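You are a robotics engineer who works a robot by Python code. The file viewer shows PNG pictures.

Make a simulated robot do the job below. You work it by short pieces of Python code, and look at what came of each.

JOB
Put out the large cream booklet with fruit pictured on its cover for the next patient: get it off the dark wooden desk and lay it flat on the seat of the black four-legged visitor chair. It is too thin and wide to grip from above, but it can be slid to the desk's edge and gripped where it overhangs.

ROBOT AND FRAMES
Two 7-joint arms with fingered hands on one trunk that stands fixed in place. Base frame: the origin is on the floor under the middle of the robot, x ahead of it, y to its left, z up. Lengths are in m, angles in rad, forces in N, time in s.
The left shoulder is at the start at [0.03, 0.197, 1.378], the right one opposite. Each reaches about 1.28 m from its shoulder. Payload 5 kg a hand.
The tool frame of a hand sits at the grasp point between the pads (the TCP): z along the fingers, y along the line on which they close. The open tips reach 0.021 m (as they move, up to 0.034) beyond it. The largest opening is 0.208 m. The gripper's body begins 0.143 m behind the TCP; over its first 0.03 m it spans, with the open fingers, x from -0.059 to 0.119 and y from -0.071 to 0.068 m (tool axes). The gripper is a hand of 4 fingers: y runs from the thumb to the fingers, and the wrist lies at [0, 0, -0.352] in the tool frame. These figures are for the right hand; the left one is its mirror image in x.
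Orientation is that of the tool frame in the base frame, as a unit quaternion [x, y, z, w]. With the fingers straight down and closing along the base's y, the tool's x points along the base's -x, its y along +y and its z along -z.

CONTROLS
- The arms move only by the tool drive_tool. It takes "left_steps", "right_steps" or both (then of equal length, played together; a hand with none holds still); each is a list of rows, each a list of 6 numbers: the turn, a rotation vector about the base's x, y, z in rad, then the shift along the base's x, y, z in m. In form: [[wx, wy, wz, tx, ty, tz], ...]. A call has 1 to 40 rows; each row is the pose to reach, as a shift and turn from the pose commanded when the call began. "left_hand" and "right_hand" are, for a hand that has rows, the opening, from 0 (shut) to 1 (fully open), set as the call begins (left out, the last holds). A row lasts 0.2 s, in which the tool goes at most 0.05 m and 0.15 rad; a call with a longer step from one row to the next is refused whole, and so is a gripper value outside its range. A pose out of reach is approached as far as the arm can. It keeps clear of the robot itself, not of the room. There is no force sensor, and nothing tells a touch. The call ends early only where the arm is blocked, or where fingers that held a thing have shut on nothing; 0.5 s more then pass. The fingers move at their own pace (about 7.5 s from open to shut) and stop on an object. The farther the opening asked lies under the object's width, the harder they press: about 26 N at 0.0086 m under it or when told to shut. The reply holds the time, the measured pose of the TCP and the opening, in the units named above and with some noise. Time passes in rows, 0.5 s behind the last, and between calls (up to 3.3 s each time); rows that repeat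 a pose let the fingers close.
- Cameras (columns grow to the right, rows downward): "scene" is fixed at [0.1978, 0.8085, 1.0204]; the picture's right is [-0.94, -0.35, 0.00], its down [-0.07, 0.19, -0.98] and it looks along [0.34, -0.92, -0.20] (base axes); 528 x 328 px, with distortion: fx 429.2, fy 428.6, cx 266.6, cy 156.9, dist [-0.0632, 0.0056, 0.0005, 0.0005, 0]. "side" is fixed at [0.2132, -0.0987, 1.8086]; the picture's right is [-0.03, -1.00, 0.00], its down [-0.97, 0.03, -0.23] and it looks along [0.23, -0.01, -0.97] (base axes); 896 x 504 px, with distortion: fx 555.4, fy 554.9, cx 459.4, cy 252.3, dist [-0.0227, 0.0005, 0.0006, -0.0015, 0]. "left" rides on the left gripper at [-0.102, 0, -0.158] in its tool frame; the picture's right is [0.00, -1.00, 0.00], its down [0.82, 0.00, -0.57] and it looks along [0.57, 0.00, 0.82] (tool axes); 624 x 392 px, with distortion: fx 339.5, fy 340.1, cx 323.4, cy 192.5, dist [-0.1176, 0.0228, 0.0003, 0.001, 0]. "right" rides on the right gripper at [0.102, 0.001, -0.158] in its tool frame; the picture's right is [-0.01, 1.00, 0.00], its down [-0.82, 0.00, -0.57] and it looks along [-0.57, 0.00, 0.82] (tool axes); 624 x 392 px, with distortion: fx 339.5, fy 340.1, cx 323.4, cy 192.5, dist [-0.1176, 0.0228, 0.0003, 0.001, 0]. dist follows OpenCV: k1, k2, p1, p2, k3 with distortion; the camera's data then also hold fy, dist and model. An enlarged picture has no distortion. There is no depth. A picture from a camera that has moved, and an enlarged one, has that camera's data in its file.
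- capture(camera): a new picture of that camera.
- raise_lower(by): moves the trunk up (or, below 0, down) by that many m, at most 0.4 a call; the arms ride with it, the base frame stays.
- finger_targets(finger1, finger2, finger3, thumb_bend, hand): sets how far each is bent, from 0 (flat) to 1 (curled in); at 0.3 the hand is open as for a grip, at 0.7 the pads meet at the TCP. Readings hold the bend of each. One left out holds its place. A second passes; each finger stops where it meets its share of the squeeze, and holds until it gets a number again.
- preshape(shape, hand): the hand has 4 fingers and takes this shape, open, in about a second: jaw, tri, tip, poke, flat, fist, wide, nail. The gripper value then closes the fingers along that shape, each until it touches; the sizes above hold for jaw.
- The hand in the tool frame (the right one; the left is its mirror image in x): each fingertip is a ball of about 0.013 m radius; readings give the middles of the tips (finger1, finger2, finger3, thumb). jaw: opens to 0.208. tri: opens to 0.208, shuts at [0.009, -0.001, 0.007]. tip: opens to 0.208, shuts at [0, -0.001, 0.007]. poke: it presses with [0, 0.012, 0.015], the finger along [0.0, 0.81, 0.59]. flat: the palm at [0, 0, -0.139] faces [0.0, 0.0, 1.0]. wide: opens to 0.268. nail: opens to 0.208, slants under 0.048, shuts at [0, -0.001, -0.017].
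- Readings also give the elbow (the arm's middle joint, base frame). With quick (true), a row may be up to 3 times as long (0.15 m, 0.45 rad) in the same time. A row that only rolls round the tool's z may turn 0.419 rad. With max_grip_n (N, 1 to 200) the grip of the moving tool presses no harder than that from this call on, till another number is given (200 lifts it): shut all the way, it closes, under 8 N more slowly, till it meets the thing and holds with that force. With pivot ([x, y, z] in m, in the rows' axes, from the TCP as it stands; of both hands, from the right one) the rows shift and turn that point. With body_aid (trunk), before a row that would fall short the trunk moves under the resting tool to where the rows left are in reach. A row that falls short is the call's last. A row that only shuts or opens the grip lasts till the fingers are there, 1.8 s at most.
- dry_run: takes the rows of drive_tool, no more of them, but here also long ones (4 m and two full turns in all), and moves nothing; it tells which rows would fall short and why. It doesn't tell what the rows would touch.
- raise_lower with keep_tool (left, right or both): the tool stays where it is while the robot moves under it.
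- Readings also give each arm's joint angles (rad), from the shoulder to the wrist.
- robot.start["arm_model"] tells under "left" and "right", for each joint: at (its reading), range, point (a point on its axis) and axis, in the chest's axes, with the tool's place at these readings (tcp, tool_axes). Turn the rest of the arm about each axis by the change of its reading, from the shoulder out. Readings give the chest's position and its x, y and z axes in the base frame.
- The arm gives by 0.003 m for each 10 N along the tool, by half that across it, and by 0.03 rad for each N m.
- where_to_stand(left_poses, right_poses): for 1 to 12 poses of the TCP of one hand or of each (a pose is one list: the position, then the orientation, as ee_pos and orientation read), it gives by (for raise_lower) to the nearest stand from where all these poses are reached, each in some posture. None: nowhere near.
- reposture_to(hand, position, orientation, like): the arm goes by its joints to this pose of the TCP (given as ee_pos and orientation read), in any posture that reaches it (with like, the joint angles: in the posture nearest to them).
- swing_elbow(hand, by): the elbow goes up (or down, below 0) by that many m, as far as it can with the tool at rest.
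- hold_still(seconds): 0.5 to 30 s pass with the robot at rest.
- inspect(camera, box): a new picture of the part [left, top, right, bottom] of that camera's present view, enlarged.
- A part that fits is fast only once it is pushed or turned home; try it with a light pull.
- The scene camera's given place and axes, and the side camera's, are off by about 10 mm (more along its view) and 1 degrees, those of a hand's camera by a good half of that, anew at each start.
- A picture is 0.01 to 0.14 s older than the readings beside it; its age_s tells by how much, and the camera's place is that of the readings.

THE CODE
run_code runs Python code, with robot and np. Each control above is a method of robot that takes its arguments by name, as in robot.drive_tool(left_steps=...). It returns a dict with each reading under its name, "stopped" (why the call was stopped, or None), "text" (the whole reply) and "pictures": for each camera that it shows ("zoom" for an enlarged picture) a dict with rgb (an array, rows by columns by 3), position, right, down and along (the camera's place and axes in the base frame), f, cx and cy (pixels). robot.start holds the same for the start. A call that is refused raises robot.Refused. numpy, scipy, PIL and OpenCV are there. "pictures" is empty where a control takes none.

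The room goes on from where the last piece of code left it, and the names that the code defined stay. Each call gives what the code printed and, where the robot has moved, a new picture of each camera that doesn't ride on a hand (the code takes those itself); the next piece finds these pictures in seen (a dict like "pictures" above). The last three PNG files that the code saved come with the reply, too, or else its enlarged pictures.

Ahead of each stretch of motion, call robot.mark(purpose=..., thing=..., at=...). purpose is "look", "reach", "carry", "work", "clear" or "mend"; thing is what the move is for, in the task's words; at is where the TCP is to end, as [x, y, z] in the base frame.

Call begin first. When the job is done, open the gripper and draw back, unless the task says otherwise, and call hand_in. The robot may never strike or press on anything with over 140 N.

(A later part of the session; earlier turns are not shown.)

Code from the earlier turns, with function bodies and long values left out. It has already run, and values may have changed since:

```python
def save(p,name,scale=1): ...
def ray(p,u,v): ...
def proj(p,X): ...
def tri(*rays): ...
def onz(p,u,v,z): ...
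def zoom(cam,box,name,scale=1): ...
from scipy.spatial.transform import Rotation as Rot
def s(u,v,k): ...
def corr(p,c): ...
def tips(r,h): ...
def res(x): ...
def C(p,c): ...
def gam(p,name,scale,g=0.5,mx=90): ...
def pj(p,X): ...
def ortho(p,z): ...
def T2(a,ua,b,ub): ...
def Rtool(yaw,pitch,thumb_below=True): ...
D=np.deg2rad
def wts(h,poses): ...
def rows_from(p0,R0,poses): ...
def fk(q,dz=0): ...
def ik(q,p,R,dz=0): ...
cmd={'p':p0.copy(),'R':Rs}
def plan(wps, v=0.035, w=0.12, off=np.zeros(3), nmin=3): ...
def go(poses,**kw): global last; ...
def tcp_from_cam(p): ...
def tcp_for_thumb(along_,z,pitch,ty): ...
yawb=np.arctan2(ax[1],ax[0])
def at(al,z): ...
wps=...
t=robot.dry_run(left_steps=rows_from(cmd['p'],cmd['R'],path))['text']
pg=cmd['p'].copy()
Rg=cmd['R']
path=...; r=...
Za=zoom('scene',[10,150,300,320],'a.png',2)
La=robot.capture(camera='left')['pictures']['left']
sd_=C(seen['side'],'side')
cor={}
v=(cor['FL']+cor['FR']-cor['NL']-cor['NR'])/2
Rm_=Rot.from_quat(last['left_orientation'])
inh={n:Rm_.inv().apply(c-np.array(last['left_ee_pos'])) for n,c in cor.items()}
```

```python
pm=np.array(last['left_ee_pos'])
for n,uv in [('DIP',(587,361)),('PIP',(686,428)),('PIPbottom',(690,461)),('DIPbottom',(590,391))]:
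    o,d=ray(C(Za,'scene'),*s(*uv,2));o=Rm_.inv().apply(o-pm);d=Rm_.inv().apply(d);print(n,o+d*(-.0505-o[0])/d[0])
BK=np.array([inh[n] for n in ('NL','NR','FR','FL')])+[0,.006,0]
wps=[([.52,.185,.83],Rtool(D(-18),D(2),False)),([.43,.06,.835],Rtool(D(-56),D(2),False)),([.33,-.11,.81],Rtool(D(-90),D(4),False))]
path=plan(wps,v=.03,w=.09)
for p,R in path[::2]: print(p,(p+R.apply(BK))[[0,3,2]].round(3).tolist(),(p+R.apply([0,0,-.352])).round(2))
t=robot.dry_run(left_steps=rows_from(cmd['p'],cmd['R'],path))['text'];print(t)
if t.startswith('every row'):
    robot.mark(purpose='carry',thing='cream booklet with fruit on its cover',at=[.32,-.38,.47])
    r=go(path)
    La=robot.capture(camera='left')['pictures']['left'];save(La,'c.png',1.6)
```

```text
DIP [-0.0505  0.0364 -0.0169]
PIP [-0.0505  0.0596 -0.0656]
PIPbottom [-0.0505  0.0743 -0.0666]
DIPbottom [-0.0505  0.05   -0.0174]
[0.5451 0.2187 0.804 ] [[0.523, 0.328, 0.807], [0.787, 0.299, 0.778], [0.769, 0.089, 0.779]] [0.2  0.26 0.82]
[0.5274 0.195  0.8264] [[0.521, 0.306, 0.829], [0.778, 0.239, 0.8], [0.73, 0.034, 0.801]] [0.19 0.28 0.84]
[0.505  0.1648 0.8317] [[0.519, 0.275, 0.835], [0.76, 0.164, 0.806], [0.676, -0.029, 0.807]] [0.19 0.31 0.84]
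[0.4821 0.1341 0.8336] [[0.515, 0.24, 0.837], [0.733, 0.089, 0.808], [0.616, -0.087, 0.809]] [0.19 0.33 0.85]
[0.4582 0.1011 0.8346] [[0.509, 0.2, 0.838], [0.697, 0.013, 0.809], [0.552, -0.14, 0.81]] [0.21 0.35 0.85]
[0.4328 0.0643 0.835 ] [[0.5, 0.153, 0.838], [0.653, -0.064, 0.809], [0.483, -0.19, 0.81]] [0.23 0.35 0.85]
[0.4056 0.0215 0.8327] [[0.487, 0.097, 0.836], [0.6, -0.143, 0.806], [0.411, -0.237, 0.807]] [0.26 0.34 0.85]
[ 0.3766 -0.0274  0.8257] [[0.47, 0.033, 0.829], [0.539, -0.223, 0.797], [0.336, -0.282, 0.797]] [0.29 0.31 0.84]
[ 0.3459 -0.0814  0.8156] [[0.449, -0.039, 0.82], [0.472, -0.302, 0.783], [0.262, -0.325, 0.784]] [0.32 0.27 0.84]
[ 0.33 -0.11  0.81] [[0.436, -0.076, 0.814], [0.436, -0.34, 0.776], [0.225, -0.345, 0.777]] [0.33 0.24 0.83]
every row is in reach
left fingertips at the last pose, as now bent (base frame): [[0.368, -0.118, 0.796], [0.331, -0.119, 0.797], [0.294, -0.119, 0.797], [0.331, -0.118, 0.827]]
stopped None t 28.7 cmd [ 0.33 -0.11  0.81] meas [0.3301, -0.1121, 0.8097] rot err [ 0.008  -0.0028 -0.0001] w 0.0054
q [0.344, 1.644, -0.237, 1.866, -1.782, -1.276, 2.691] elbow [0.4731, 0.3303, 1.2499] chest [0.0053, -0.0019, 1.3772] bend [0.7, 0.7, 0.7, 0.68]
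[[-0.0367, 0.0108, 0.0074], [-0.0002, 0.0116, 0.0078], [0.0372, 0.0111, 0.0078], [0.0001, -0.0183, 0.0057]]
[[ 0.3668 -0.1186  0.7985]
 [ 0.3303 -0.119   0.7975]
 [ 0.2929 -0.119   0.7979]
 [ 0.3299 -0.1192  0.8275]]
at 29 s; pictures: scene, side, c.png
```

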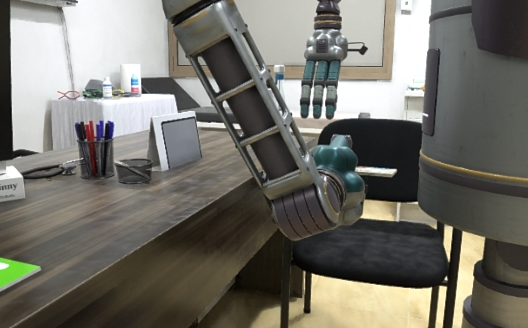

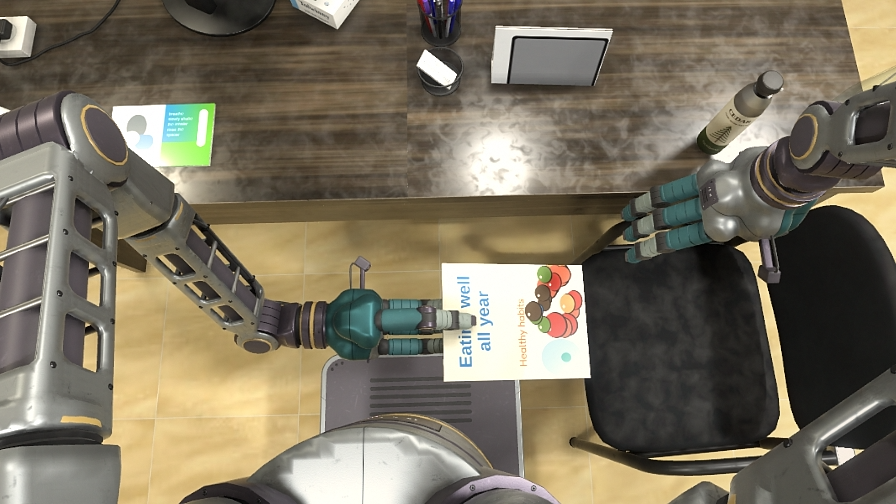

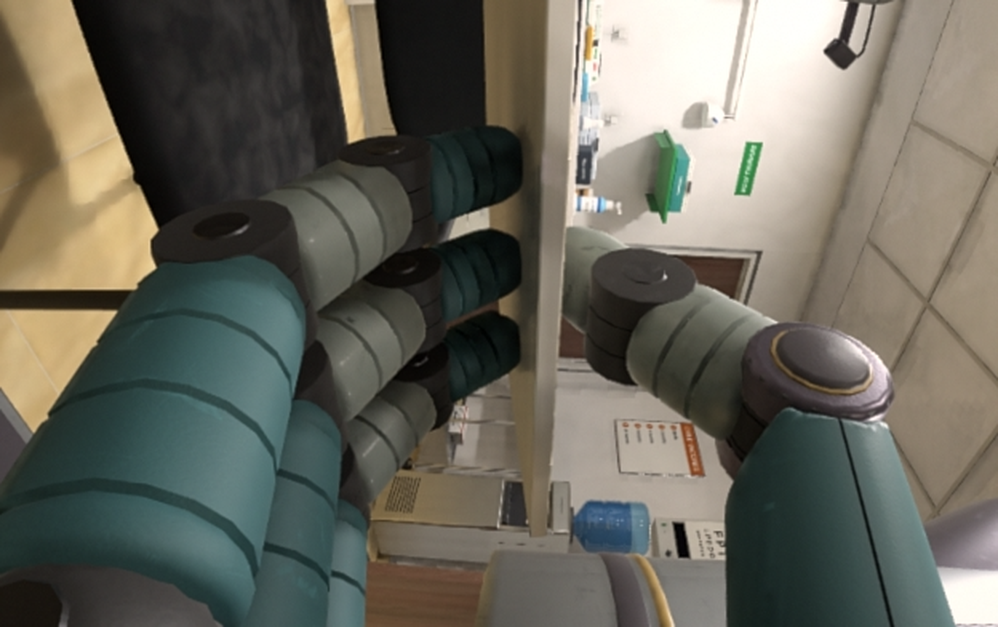

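```python
pb=np.array(last['left_ee_pos']);cb=last['chest position'][2]
r=robot.raise_lower(by=-0.22,keep_tool='right');last=r;print(r['text'])
cmd['p']=cmd['p']+[0,0,r['chest position'][2]-cb];print(cmd['p'])
La=robot.capture(camera='left')['pictures']['left'];save(La,'c.png',1.6);print(tcp_from_cam(La))
for xx in (.30,.32):
  for pt in (4,7,10,13):
    ps=[([xx,-.30,.56],Rtool(D(-90),D(min(pt,6)),False)),([xx,-.385,.52],Rtool(D(-90),D(min(pt,7)),False)),([xx,-.385,.455],Rtool(D(-90),D(pt),False))]
    print(xx,pt,robot.dry_run(left_steps=rows_from(cmd['p'],cmd['R'],ps))['text'].split('left fingertips')[0])
```

```text
time: 32.6
left_ee_pos: [0.3305, -0.1114, 0.5909]
left_orientation: [-0.001, 0.733, -0.681, -0.001]
left_gripper_width: 0.005
left_shape: jaw
left_bend: [0.7, 0.7, 0.71, 0.68]
left_fingertips: [[-0.037, 0.0119, 0.0077], [-0.0002, 0.0116, 0.0078], [0.0372, 0.0111, 0.0078], [0.0001, -0.0183, 0.0057]]
left_joint angles: [0.335, 1.646, -0.244, 1.862, -1.778, -1.288, 2.698]
left_elbow: [0.4719, 0.3266, 1.0287]
right_ee_pos: [0.4591, -0.5175, 0.9127]
right_orientation: [0.0, 1.0, 0.001, -0.001]
right_gripper_width: 0.2078
right_shape: jaw
right_bend: [0.3, 0.3, 0.3, 0.3]
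right_fingertips: [[0.0367, 0.1161, 0.0096], [-0.0002, 0.1162, 0.0093], [-0.0373, 0.1157, 0.0096], [0.0001, -0.1185, 0.0064]]
right_joint angles: [0.49, 0.19, -0.068, 2.072, -0.426, 0.737, -1.831]
right_elbow: [0.1457, -0.4153, 1.5715]
trunk travel left (down, up): [-0.011, 0.479]
chest position: [0.0046, -0.0028, 1.1572]
chest axes: [[1.0, 0.0, -0.003], [0.0, 1.0, 0.0011], [0.003, -0.0011, 1.0]]
[ 0.33 -0.11  0.59]
[ 0.3312 -0.113   0.5922]
0.3 4 left hand would fall short: row 3 (row 3: joint 2 at its end (1 is at the shoulder); short by 0.031 m and 0.0 rad; no clear posture reaches the last pose from here; it does with the tool turned by [0.192, 0.017, -0.192] rad about the base axes; with body_aid the robot looks for a place from which the rows are in reach)

0.3 7 left hand would fall short: row 3 (row 3: joint 2 at its end (1 is at the shoulder); short by 0.012 m and 0.0 rad; no clear posture reaches the last pose from here; it does with the tool turned by [0.0, 0.035, -0.262] rad about the base axes; with body_aid the robot looks for a place from which the rows are in reach)

0.3 10 every row is in reach

0.3 13 every row is in reach

0.32 4 left hand would fall short: row 3 (row 3: joint 2 at its end (1 is at the shoulder); short by 0.026 m and 0.0 rad; no clear posture reaches the last pose from here; it does with the tool turned by [0.192, 0.017, -0.192] rad about the base axes; with body_aid the robot looks for a place from which the rows are in reach)

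0.32 7 left hand would fall short: row 3 (row 3: joint 2 at its end (1 is at the shoulder); short by 0.008 m and 0.0 rad; no clear posture reaches the last pose from here; it does with the tool turned by [0.0, 0.035, -0.262] rad about the base axes; with body_aid the robot looks for a place from which the rows are in reach)

0.32 10 every row is in reach

0.32 13 every row is in reach
at 33 s; pictures: scene, side, c.png
```

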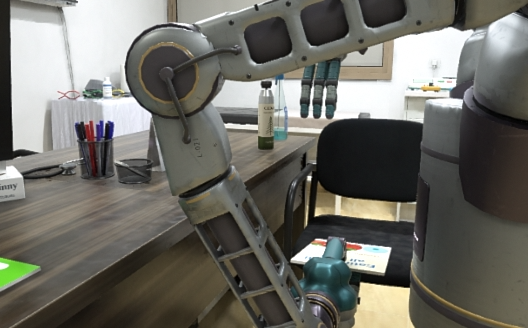

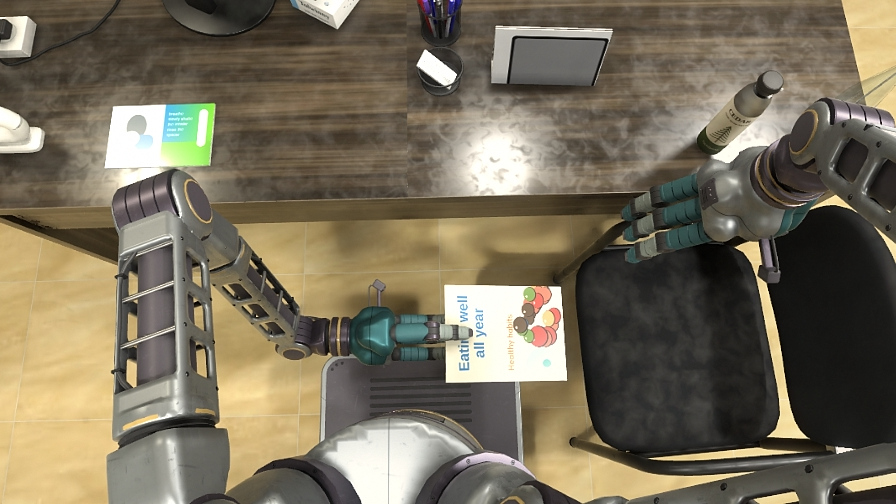

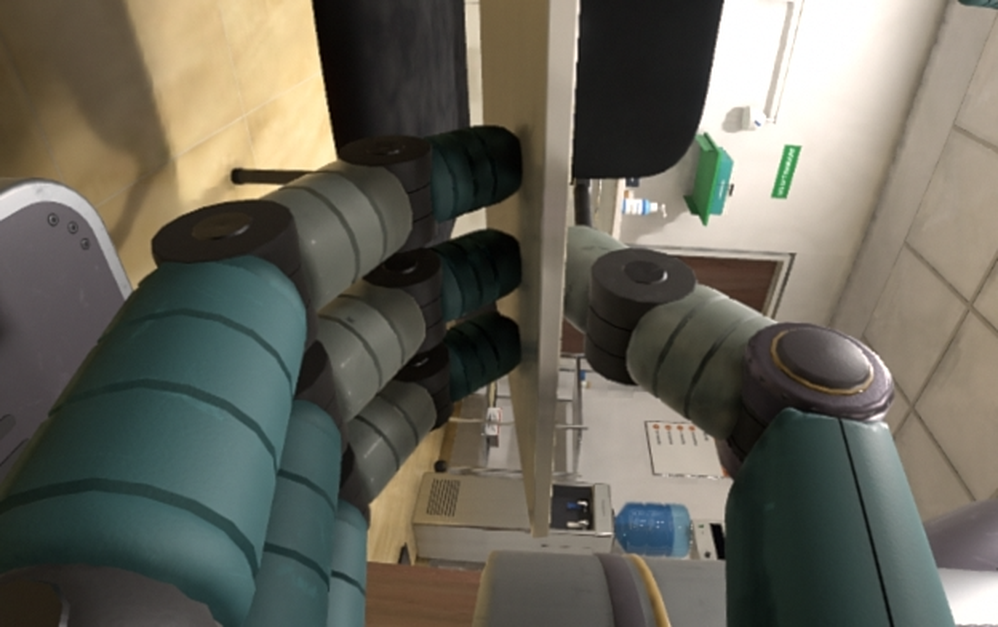

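```python
yc=D(-88.5)
wps=[([.312,-.29,.565],Rtool(yc,D(4),False)),([.303,-.386,.527],Rtool(yc,D(4.5),False))]
path=plan(wps,v=.03,w=.09)
t=robot.dry_run(left_steps=rows_from(cmd['p'],cmd['R'],path+[([.303,-.386,.464],Rtool(yc,D(10.5),False))]))['text'];print(t)
Lprev=La
if t.startswith('every row'):
    robot.mark(purpose='carry',thing='cream booklet with fruit on its cover',at=[.303,-.386,.466])
    r=go(path)
    La=robot.capture(camera='left')['pictures']['left'];gam(La,'c.png',2,.6,255);print(tcp_from_cam(La))
    Zb=zoom('side',[480,230,800,450],'b.png',1.5)
    Za=robot.inspect(camera='scene',box=[275,195,465,310])['pictures']['zoom'];gam(Za,'a.png',2,.7,255)
```

```text
every row is in reach
left fingertips at the last pose, as now bent (base frame): [[0.34, -0.391, 0.451], [0.303, -0.393, 0.452], [0.266, -0.394, 0.452], [0.303, -0.395, 0.482]]
stopped None t 35.5 cmd [ 0.303 -0.386  0.527] meas [0.3029, -0.3888, 0.5267] rot err [-0.0008  0.0045  0.0023] w 0.005
q [0.141, 1.995, 0.099, 1.618, -1.454, -1.045, 2.601] elbow [0.444, 0.1658, 0.9171] chest [0.0031, -0.0031, 1.1567] bend [0.7, 0.7, 0.71, 0.68]
[[-0.037, 0.0119, 0.0077], [-0.0002, 0.0116, 0.0078], [0.0372, 0.0111, 0.0078], [0.0001, -0.0183, 0.0057]]
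[[ 0.34   -0.3945  0.5141]
 [ 0.3032 -0.3957  0.5145]
 [ 0.2659 -0.3968  0.5152]
 [ 0.3031 -0.3959  0.5445]]
[ 0.3021 -0.3895  0.5272]
at 35 s; pictures: scene, side, c.png, b.png, a.png
```

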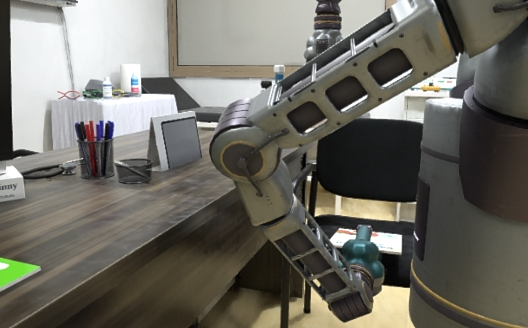

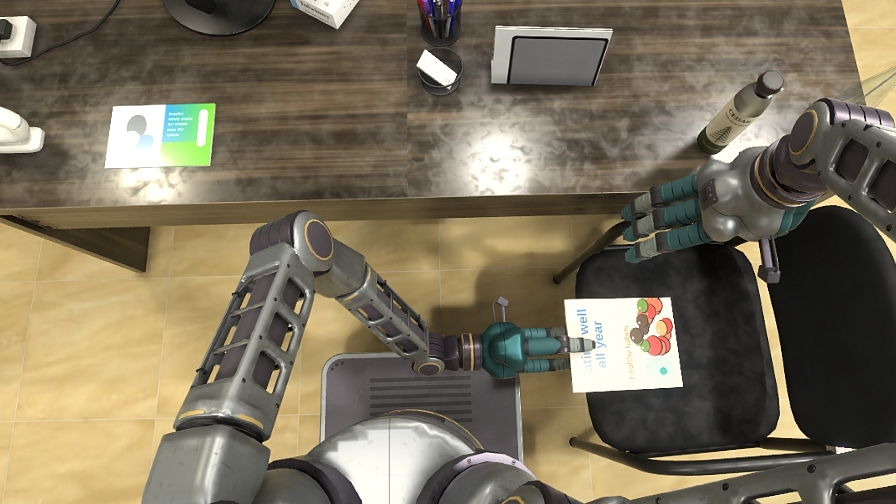

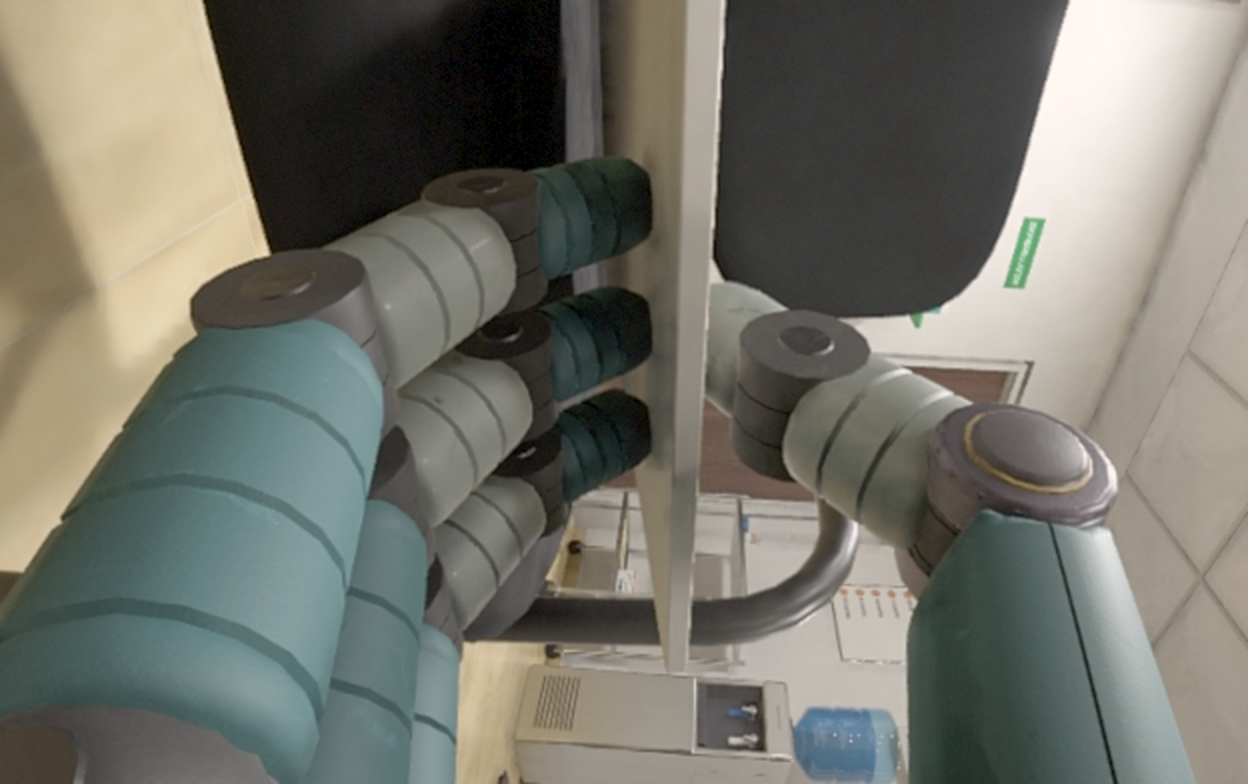

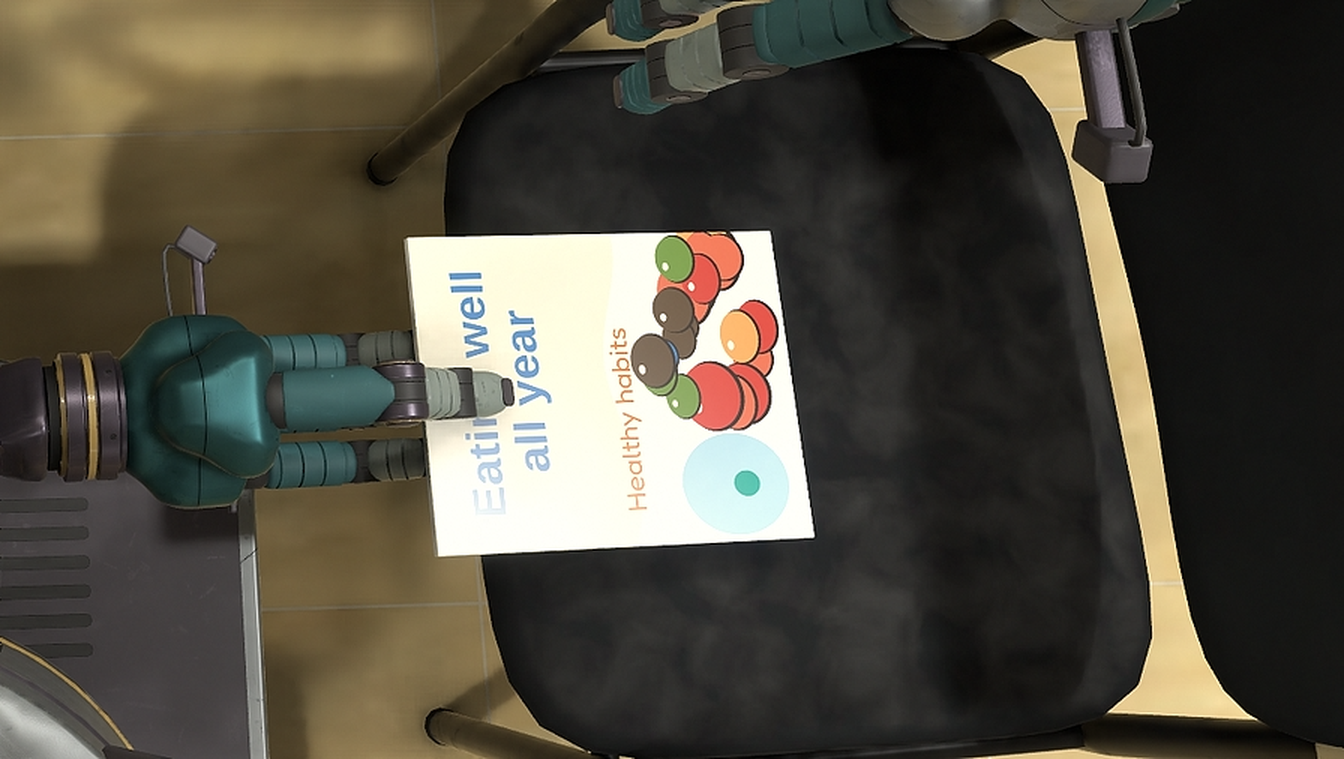

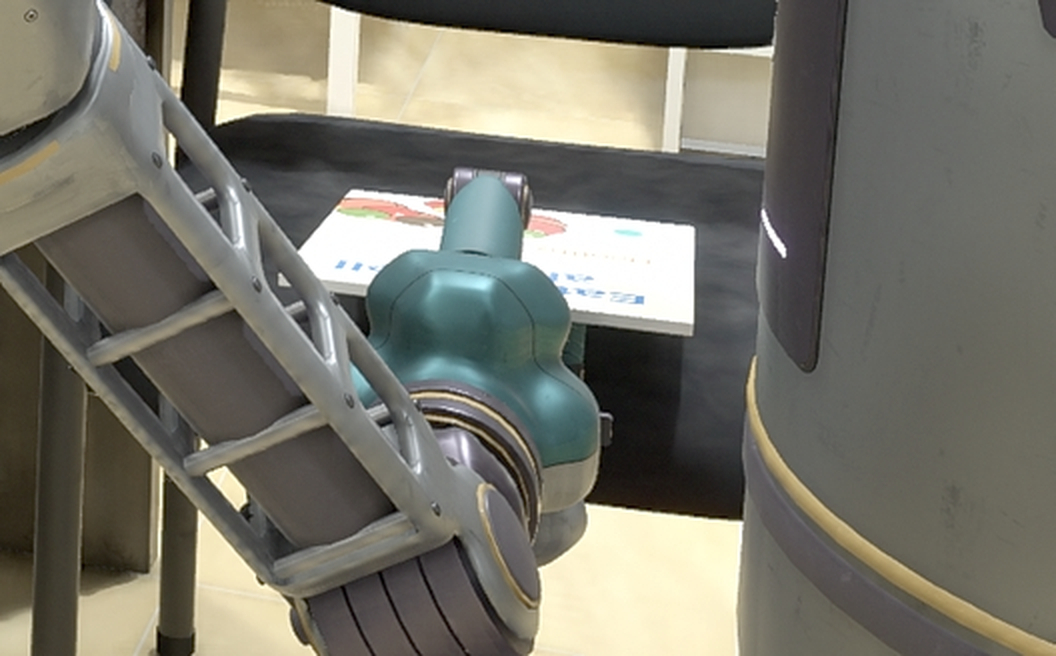

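```python
pm=np.array(last['left_ee_pos']);Rm_=Rot.from_quat(last['left_orientation'])
for n,a,b in [('NR',(693,323),(440,555)),('FR',(695,226),(815,537)),('FL',(350,190),(770,231))]:
    X,e=tri(ray(C(Za,'scene'),*s(*a,2)),ray(C(Zb,'side'),*s(*b,1.5)));print(n,X,e[0],'pred',pm+Rm_.apply(inh[n]))
# silhouettes of the seat front: y at several z
for nm,p,uv in [('side',C(Zb,'side'),s(481,560,1.5)),('side',C(Zb,'side'),s(445,230,1.5)),('left',C(La,'left'),s(268,250,2)),('left',C(La,'left'),s(235,130,2)),('leftprev',C(Lprev,'left'),s(333,150,1.6)),('scene',C(Za,'scene'),s(600,504,2))]:
    print(nm,[onz(p,*uv,z).round(3).tolist() for z in (.39,.41,.43)])
```

```text
NR [ 0.199  -0.3605  0.5399] 0.00042695645118188616 pred [ 0.1965 -0.3585  0.5391]
FR [ 0.2033 -0.6252  0.4931] 0.0009297929915377502 pred [ 0.2046 -0.6273  0.498 ]
FL [ 0.4139 -0.6211  0.4898] 0.0014431011051648348 pred [ 0.4153 -0.6163  0.4962]
side [[0.192, -0.421, 0.39], [0.193, -0.416, 0.41], [0.193, -0.412, 0.43]]
side [[0.435, -0.414, 0.39], [0.432, -0.409, 0.41], [0.429, -0.405, 0.43]]
left [[0.308, -0.438, 0.39], [0.32, -0.41, 0.41], [0.332, -0.382, 0.43]]
left [[0.35, -0.437, 0.39], [0.357, -0.409, 0.41], [0.363, -0.382, 0.43]]
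leftprev [[0.259, -0.454, 0.39], [0.275, -0.408, 0.41], [0.291, -0.361, 0.43]]
scene [[0.242, -0.447, 0.39], [0.24, -0.408, 0.41], [0.239, -0.368, 0.43]]
at 35 s; pictures: none, as the robot has not moved
```

```python
path=plan([([.303,-.389,.467],Rtool(yc,D(10.5),False))],v=.011,w=.05)
t=robot.dry_run(left_steps=rows_from(cmd['p'],cmd['R'],path))['text'];print(t)
if t.startswith('every row'):
    robot.mark(purpose='carry',thing='cream booklet with fruit on its cover',at=[.303,-.389,.467])
    r=go(path)
    La=robot.capture(camera='left')['pictures']['left'];gam(La,'c.png',2,.6,255);print(tcp_from_cam(La))
    Zb=zoom('side',[480,230,800,450],'b.png',1.5)
    Za=robot.inspect(camera='scene',box=[275,195,465,310])['pictures']['zoom'];gam(Za,'a.png',2,.7,255)
```

```text
every row is in reach
left fingertips at the last pose, as now bent (base frame): [[0.34, -0.394, 0.454], [0.303, -0.396, 0.455], [0.266, -0.397, 0.455], [0.303, -0.398, 0.485]]
stopped None t 37.5 cmd [ 0.303 -0.389  0.467] meas [0.3026, -0.3887, 0.4668] rot err [-0.0047 -0.0027  0.002 ] w 0.0054
q [0.126, 2.04, 0.087, 1.543, -1.401, -0.972, 2.602] elbow [0.4348, 0.1577, 0.9037] chest [0.0031, -0.0031, 1.1567] bend [0.7, 0.7, 0.7, 0.68]
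[[-0.037, 0.0119, 0.0077], [-0.0001, 0.012, 0.0084], [0.0361, 0.0129, 0.0076], [-0.0006, -0.0168, 0.0037]]
[[ 0.3398 -0.3931  0.4538]
 [ 0.3029 -0.3948  0.4535]
 [ 0.2667 -0.3949  0.4527]
 [ 0.3033 -0.3953  0.4827]]
[ 0.3017 -0.3928  0.4682]
at 37 s; pictures: scene, side, c.png, b.png, a.png
```

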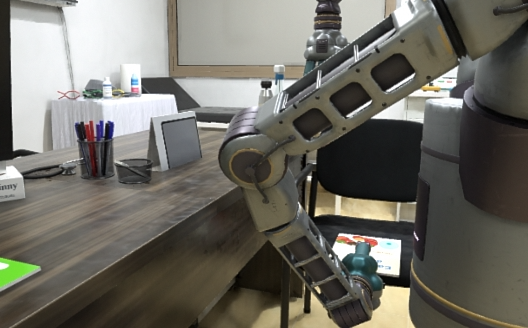

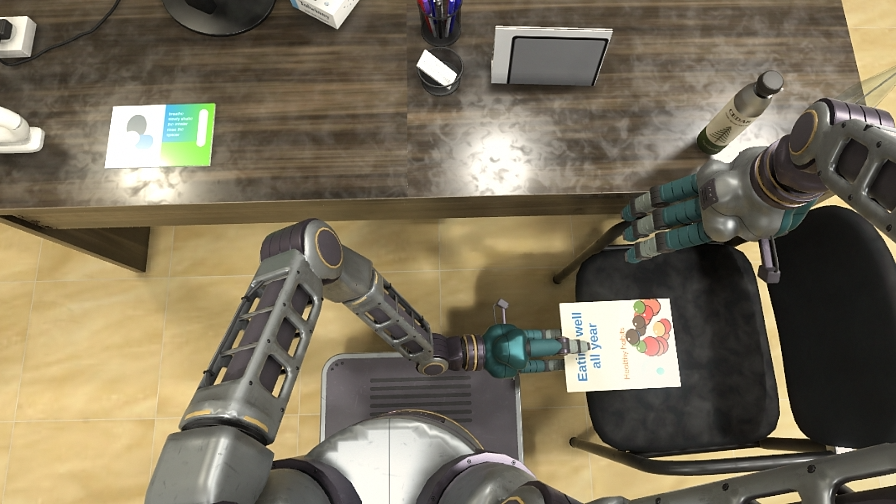

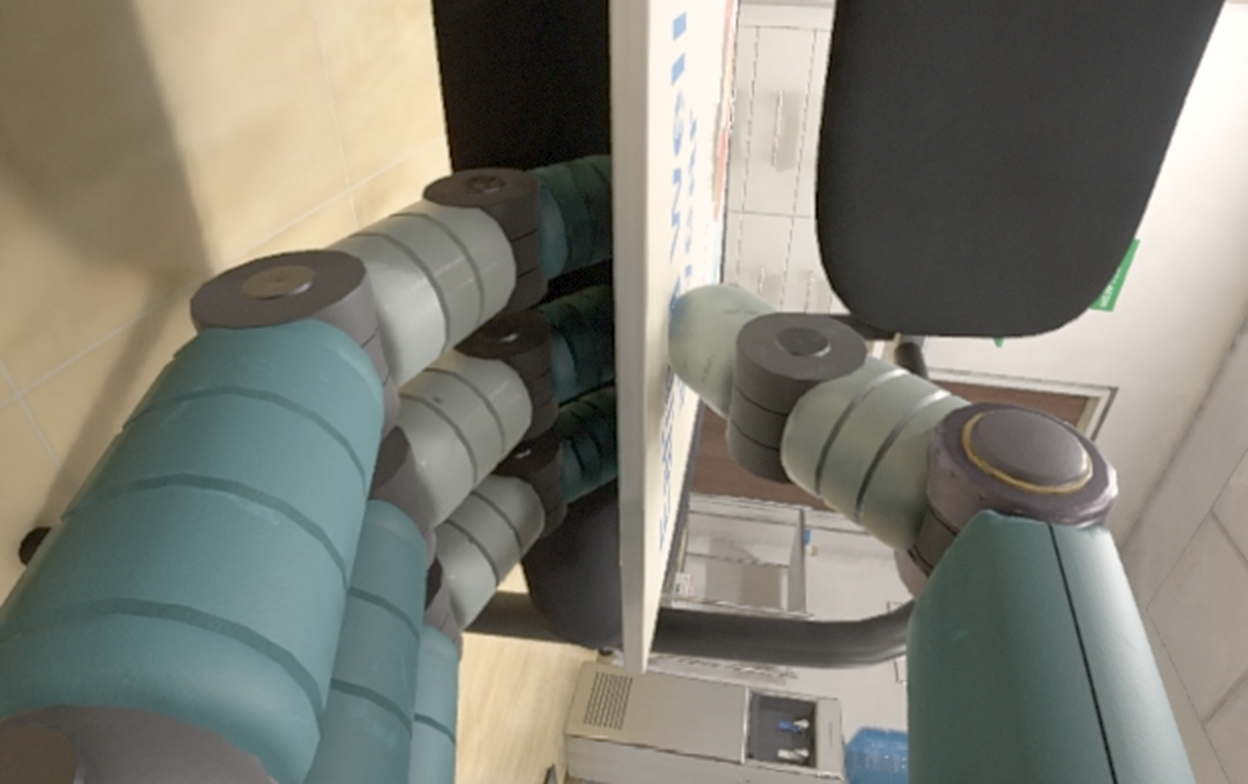

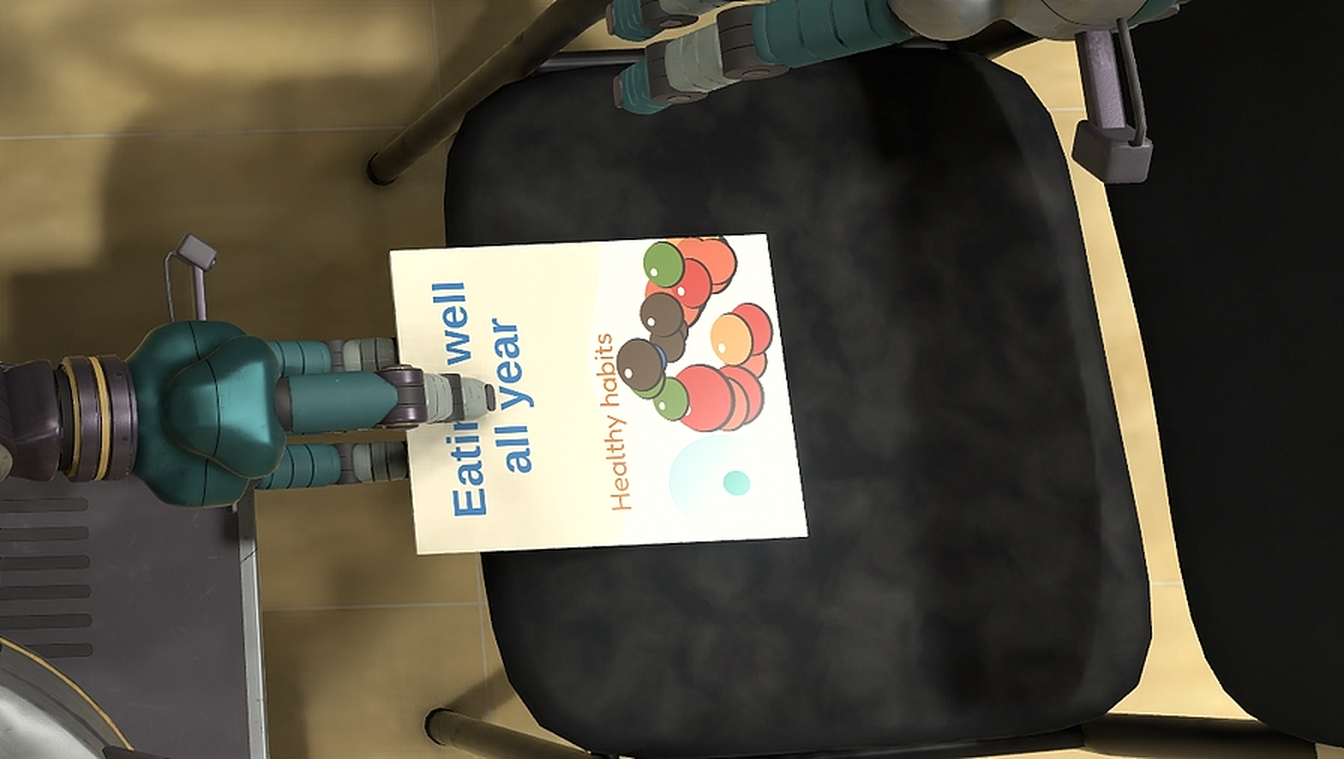

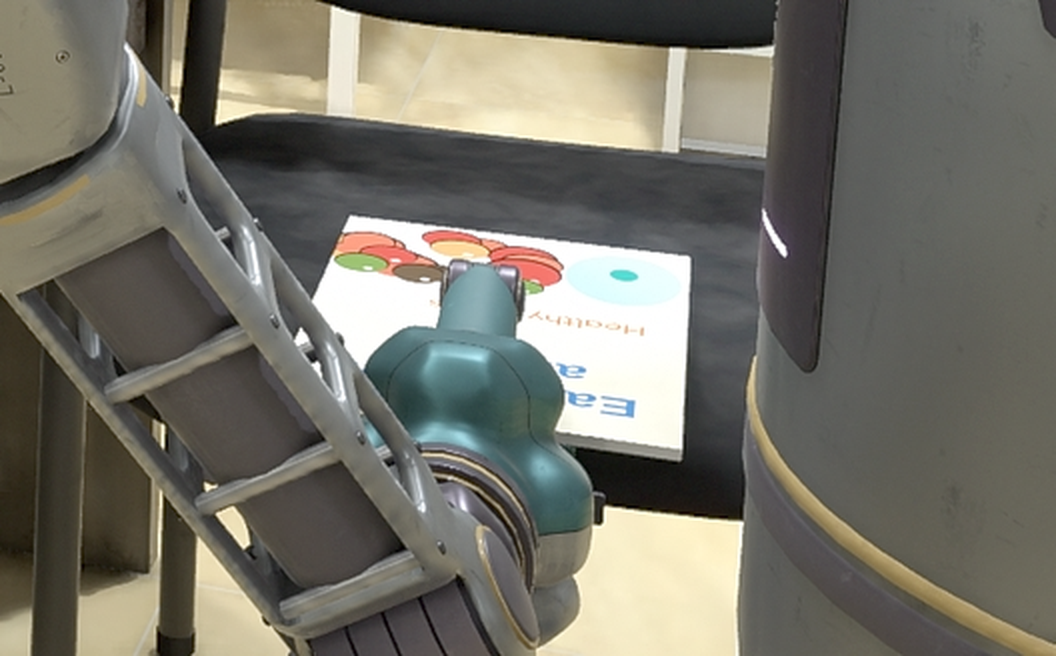

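```python
for n,a,b in [('NR',(682,450),(418,552)),('FR',(691,256),(808,536)),('FL',(349,215),(765,234))]:
    X,e=tri(ray(C(Za,'scene'),*s(*a,2)),ray(C(Zb,'side'),*s(*b,1.5)));print(n,X,e[0])
robot.mark(purpose='clear',thing='cream booklet with fruit on its cover',at=[.303,-.389,.467])
r=go([(cmd['p'],cmd['R'])],left_hand=0.24)
La=robot.capture(camera='left')['pictures']['left'];gam(La,'c.png',2,.6,255);print(tcp_from_cam(La))
Zb=zoom('side',[480,230,800,450],'b.png',1.5)
Za=robot.inspect(camera='scene',box=[275,195,465,310])['pictures']['zoom'];gam(Za,'a.png',2,.7,255)
```

```text
NR [ 0.2001 -0.3596  0.4712] 1.9983235021661022e-06
FR [ 0.2041 -0.6288  0.4721] 0.001155882367090456
FL [ 0.4144 -0.6244  0.4716] 0.0013359667539725212
stopped None t 38.8 cmd [ 0.303 -0.389  0.467] meas [0.3026, -0.3884, 0.467] rot err [-0.0007  0.0002  0.0022] w 0.0511
q [0.126, 2.037, 0.089, 1.546, -1.396, -0.969, 2.599] elbow [0.4359, 0.1567, 0.9035] chest [0.0031, -0.0031, 1.1567] bend [0.61, 0.6, 0.6, 0.6]
[[-0.0371, 0.0372, 0.0079], [0.0003, 0.0378, 0.0077], [0.0362, 0.0389, 0.0081], [-0.0005, -0.0409, 0.0062]]
[[ 0.3397 -0.3884  0.429 ]
 [ 0.3023 -0.3891  0.4284]
 [ 0.2664 -0.3903  0.4273]
 [ 0.3035 -0.4019  0.5061]]
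[ 0.3017 -0.3915  0.4689]
at 39 s; pictures: scene, side, c.png, b.png, a.png
```

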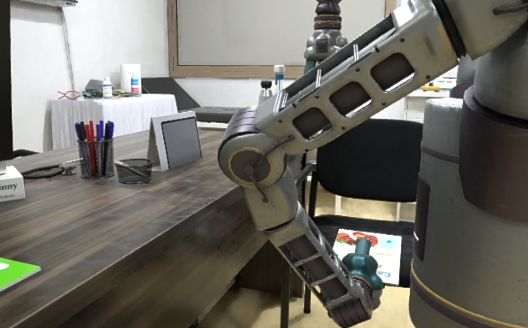

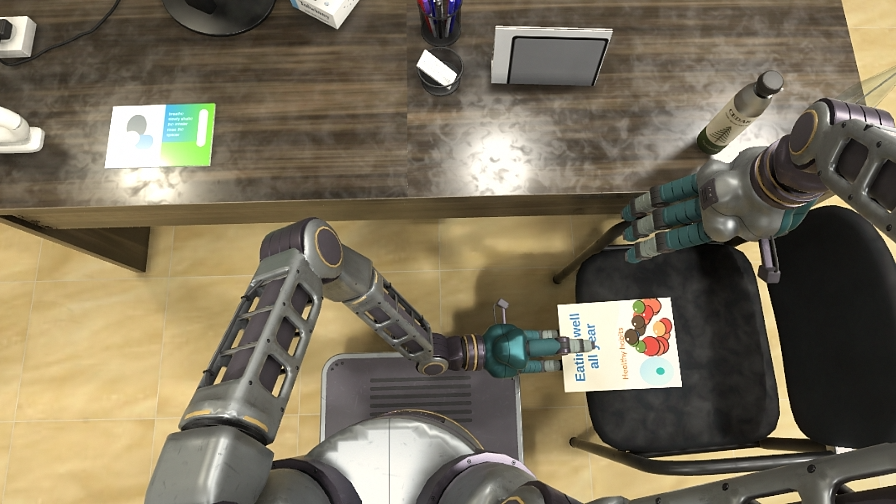

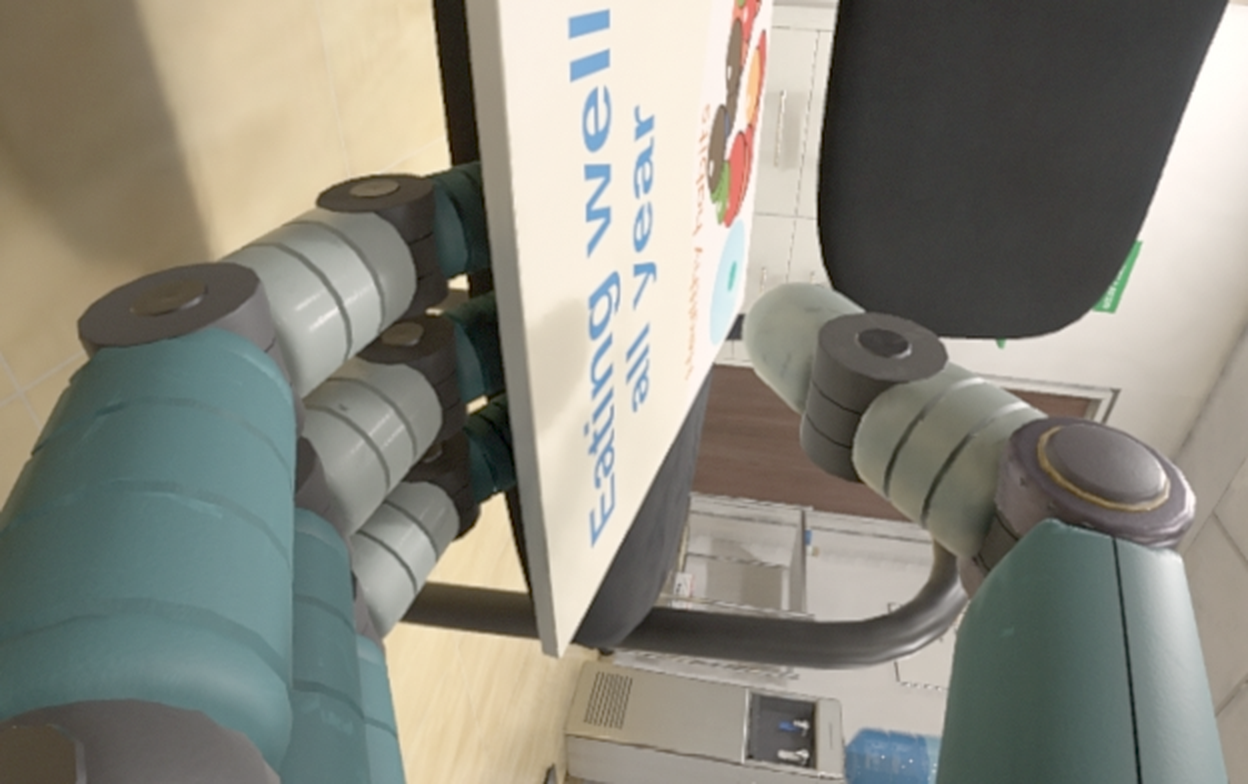

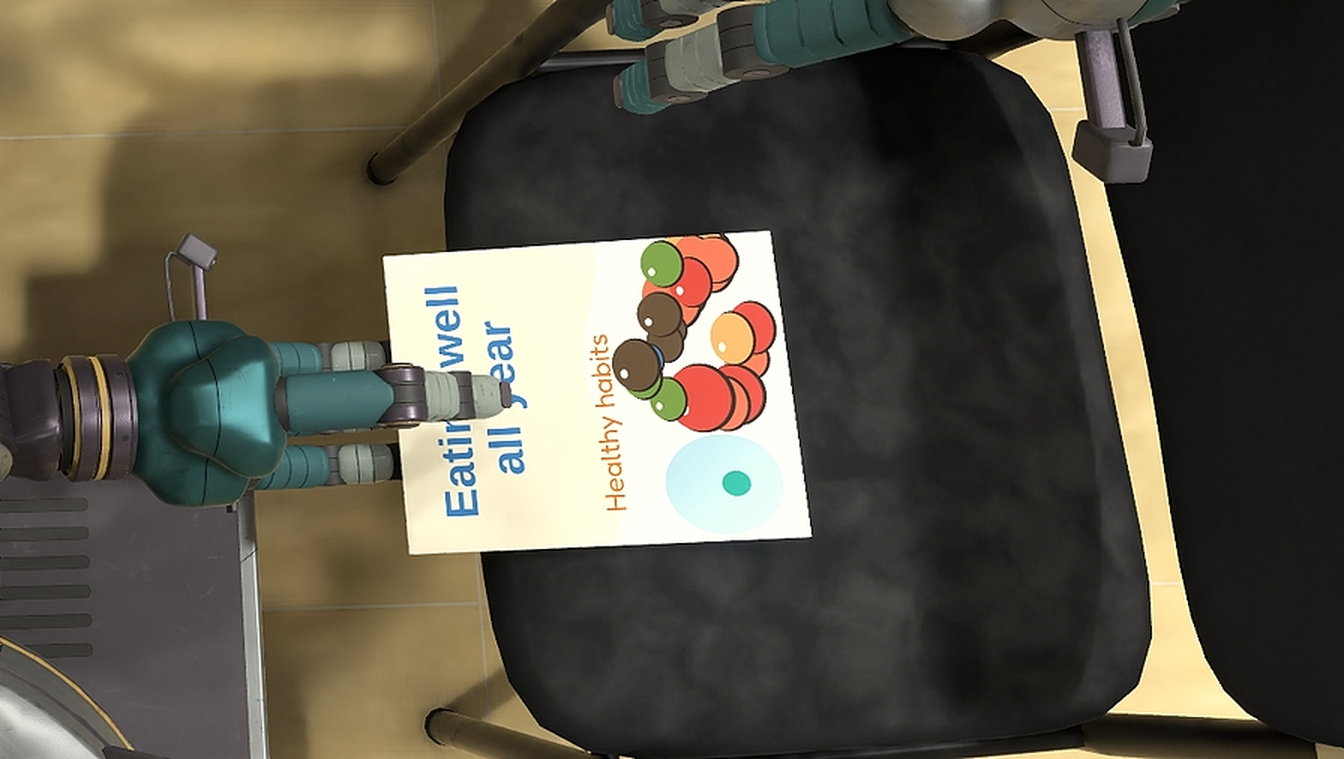

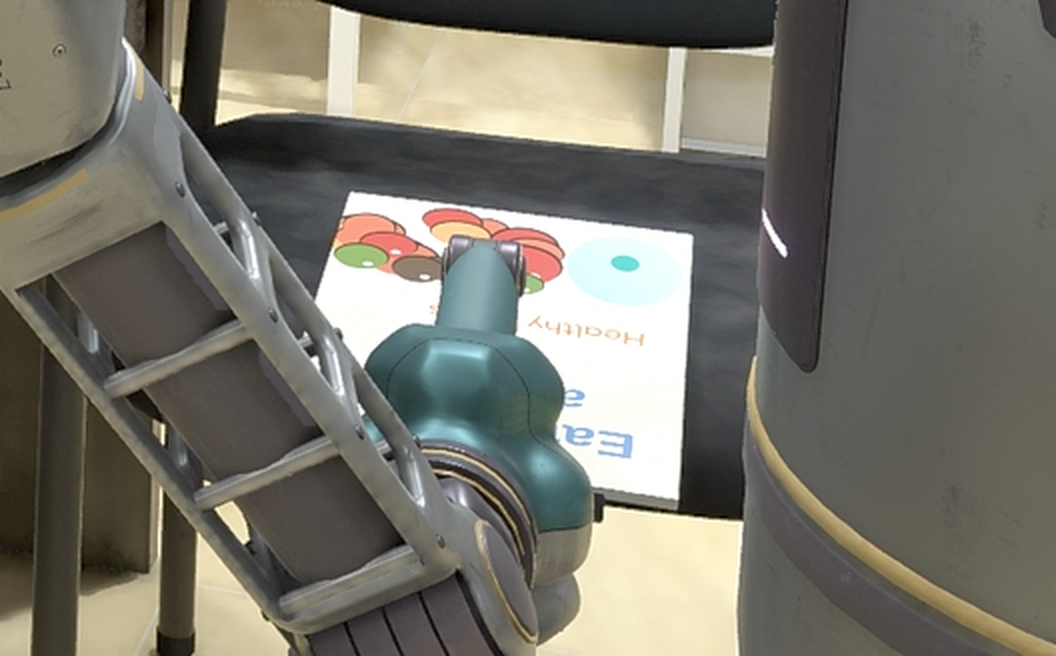

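```python
cor={}
for n,a,b in [('NR',(679,499),(410,553)),('FR',(693,235),(812,536)),('FL',(351,192),(770,231))]:
    cor[n],e=tri(ray(C(Za,'scene'),*s(*a,2)),ray(C(Zb,'side'),*s(*b,1.5)));print(n,cor[n],e[0])
nn=np.cross(cor['FL']-cor['FR'],cor['NR']-cor['FR']);nn/=np.linalg.norm(nn)*np.sign(nn[2]);print(nn,np.rad2deg(np.arccos(nn[2])),(cor['NR']+cor['FL'])/2)
print('gap',(cor['NR']-tips(last,'left')[:3])@nn-.006-.013)
Ze=robot.inspect(camera='left',box=[190,60,350,340])['pictures']['zoom'];gam(Ze,'c.png',2,.5,255)
Zr=robot.capture(camera='right')['pictures']['right'];gam(Zr,'a.png',1.6,.7,255)
```

```text
NR [ 0.1996 -0.3591  0.4445] 0.00023736667405042442
FR [ 0.204  -0.6256  0.487 ] 0.0009878001266365047
FL [ 0.4137 -0.6217  0.4883] 0.001035312134932676
[-0.0092  0.1574  0.9875] 9.074262914785509 [ 0.3066 -0.4904  0.4664]
gap [0.0022 0.0025 0.0035]
at 39 s; pictures: c.png, a.png
```

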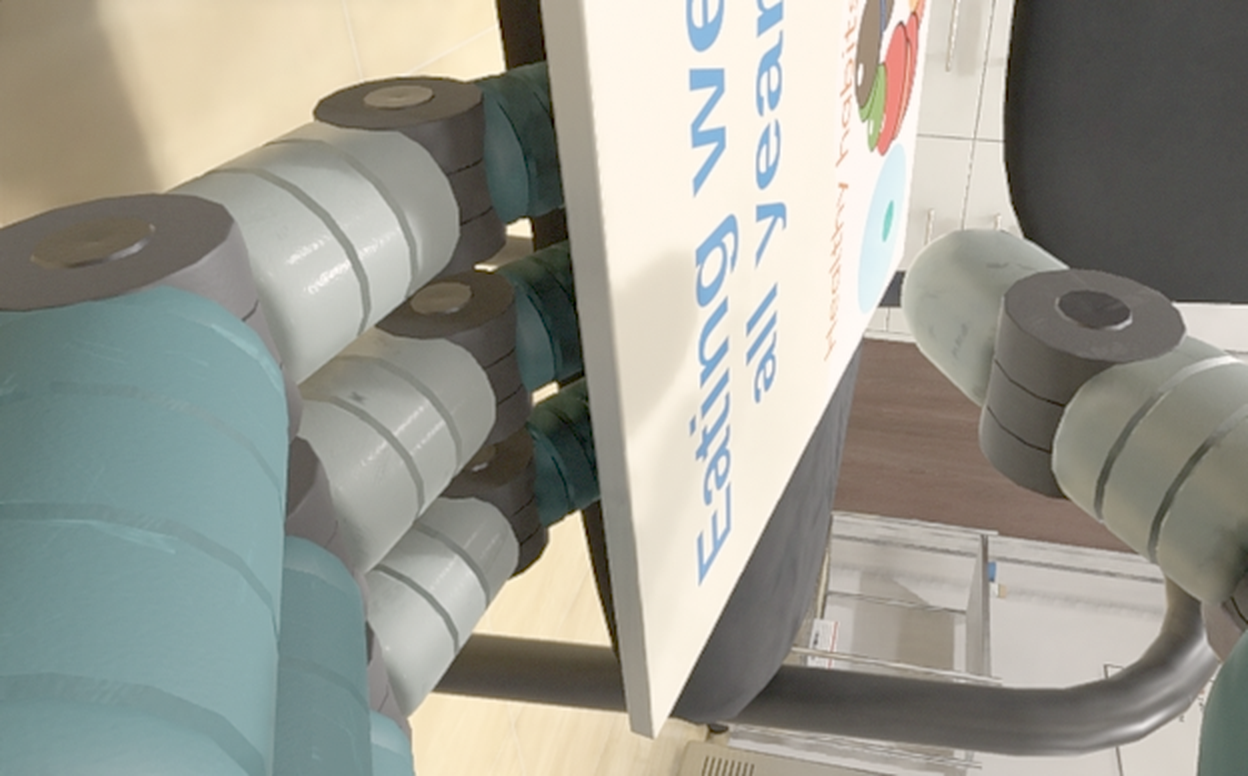

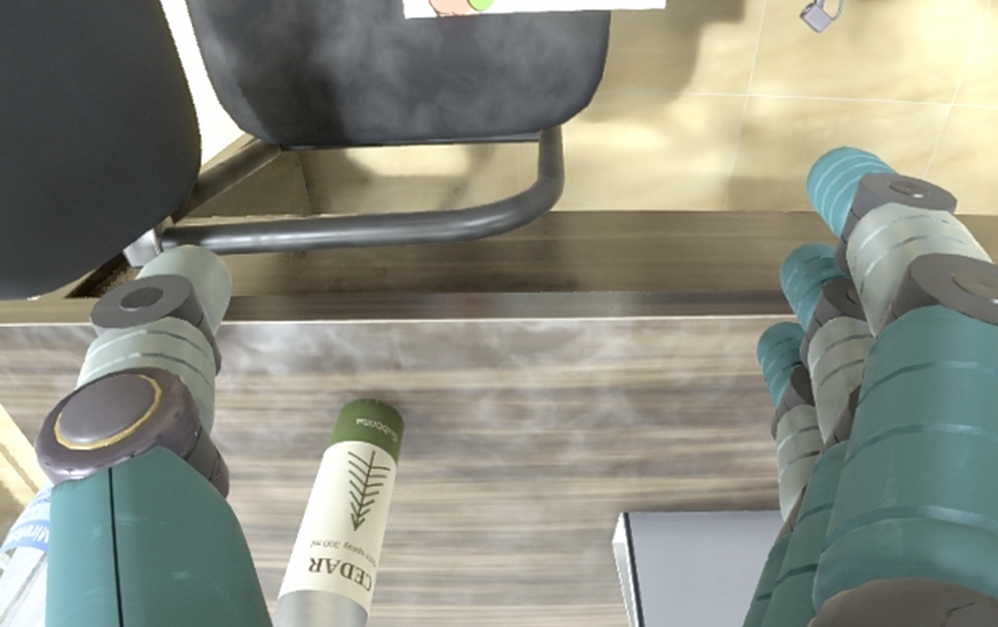

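```python
path=plan([([.303,-.388,.468],Rtool(yc,D(17),False))],nmin=6)
robot.mark(purpose='clear',thing='cream booklet with fruit on its cover',at=[.303,-.388,.468])
r=go(path,left_hand=0.45)
La=robot.capture(camera='left')['pictures']['left'];gam(La,'c.png',2,.6,255);print(tcp_from_cam(La))
Zb=zoom('side',[480,230,800,450],'b.png',1.5)
Za=robot.inspect(camera='scene',box=[275,195,465,310])['pictures']['zoom'];gam(Za,'a.png',2,.7,255)
```

```text
stopped None t 40.6 cmd [ 0.303 -0.388  0.468] meas [0.304, -0.3883, 0.4684] rot err [-0.0001  0.0018 -0.0002] w 0.0929
q [0.098, 1.972, 0.117, 1.651, -1.253, -0.869, 2.496] elbow [0.4495, 0.1533, 0.9334] chest [0.0031, -0.0031, 1.1567] bend [0.52, 0.52, 0.52, 0.52]
[[-0.0374, 0.059, 0.0087], [0.0002, 0.0593, 0.0079], [0.0373, 0.0587, 0.0079], [-0.0007, -0.0618, 0.0049]]
[[ 0.341  -0.3784  0.4094]
 [ 0.3034 -0.3785  0.4094]
 [ 0.2664 -0.3797  0.41  ]
 [ 0.3054 -0.411   0.5261]]
[ 0.3004 -0.3908  0.4691]
at 41 s; pictures: scene, side, c.png, b.png, a.png
```

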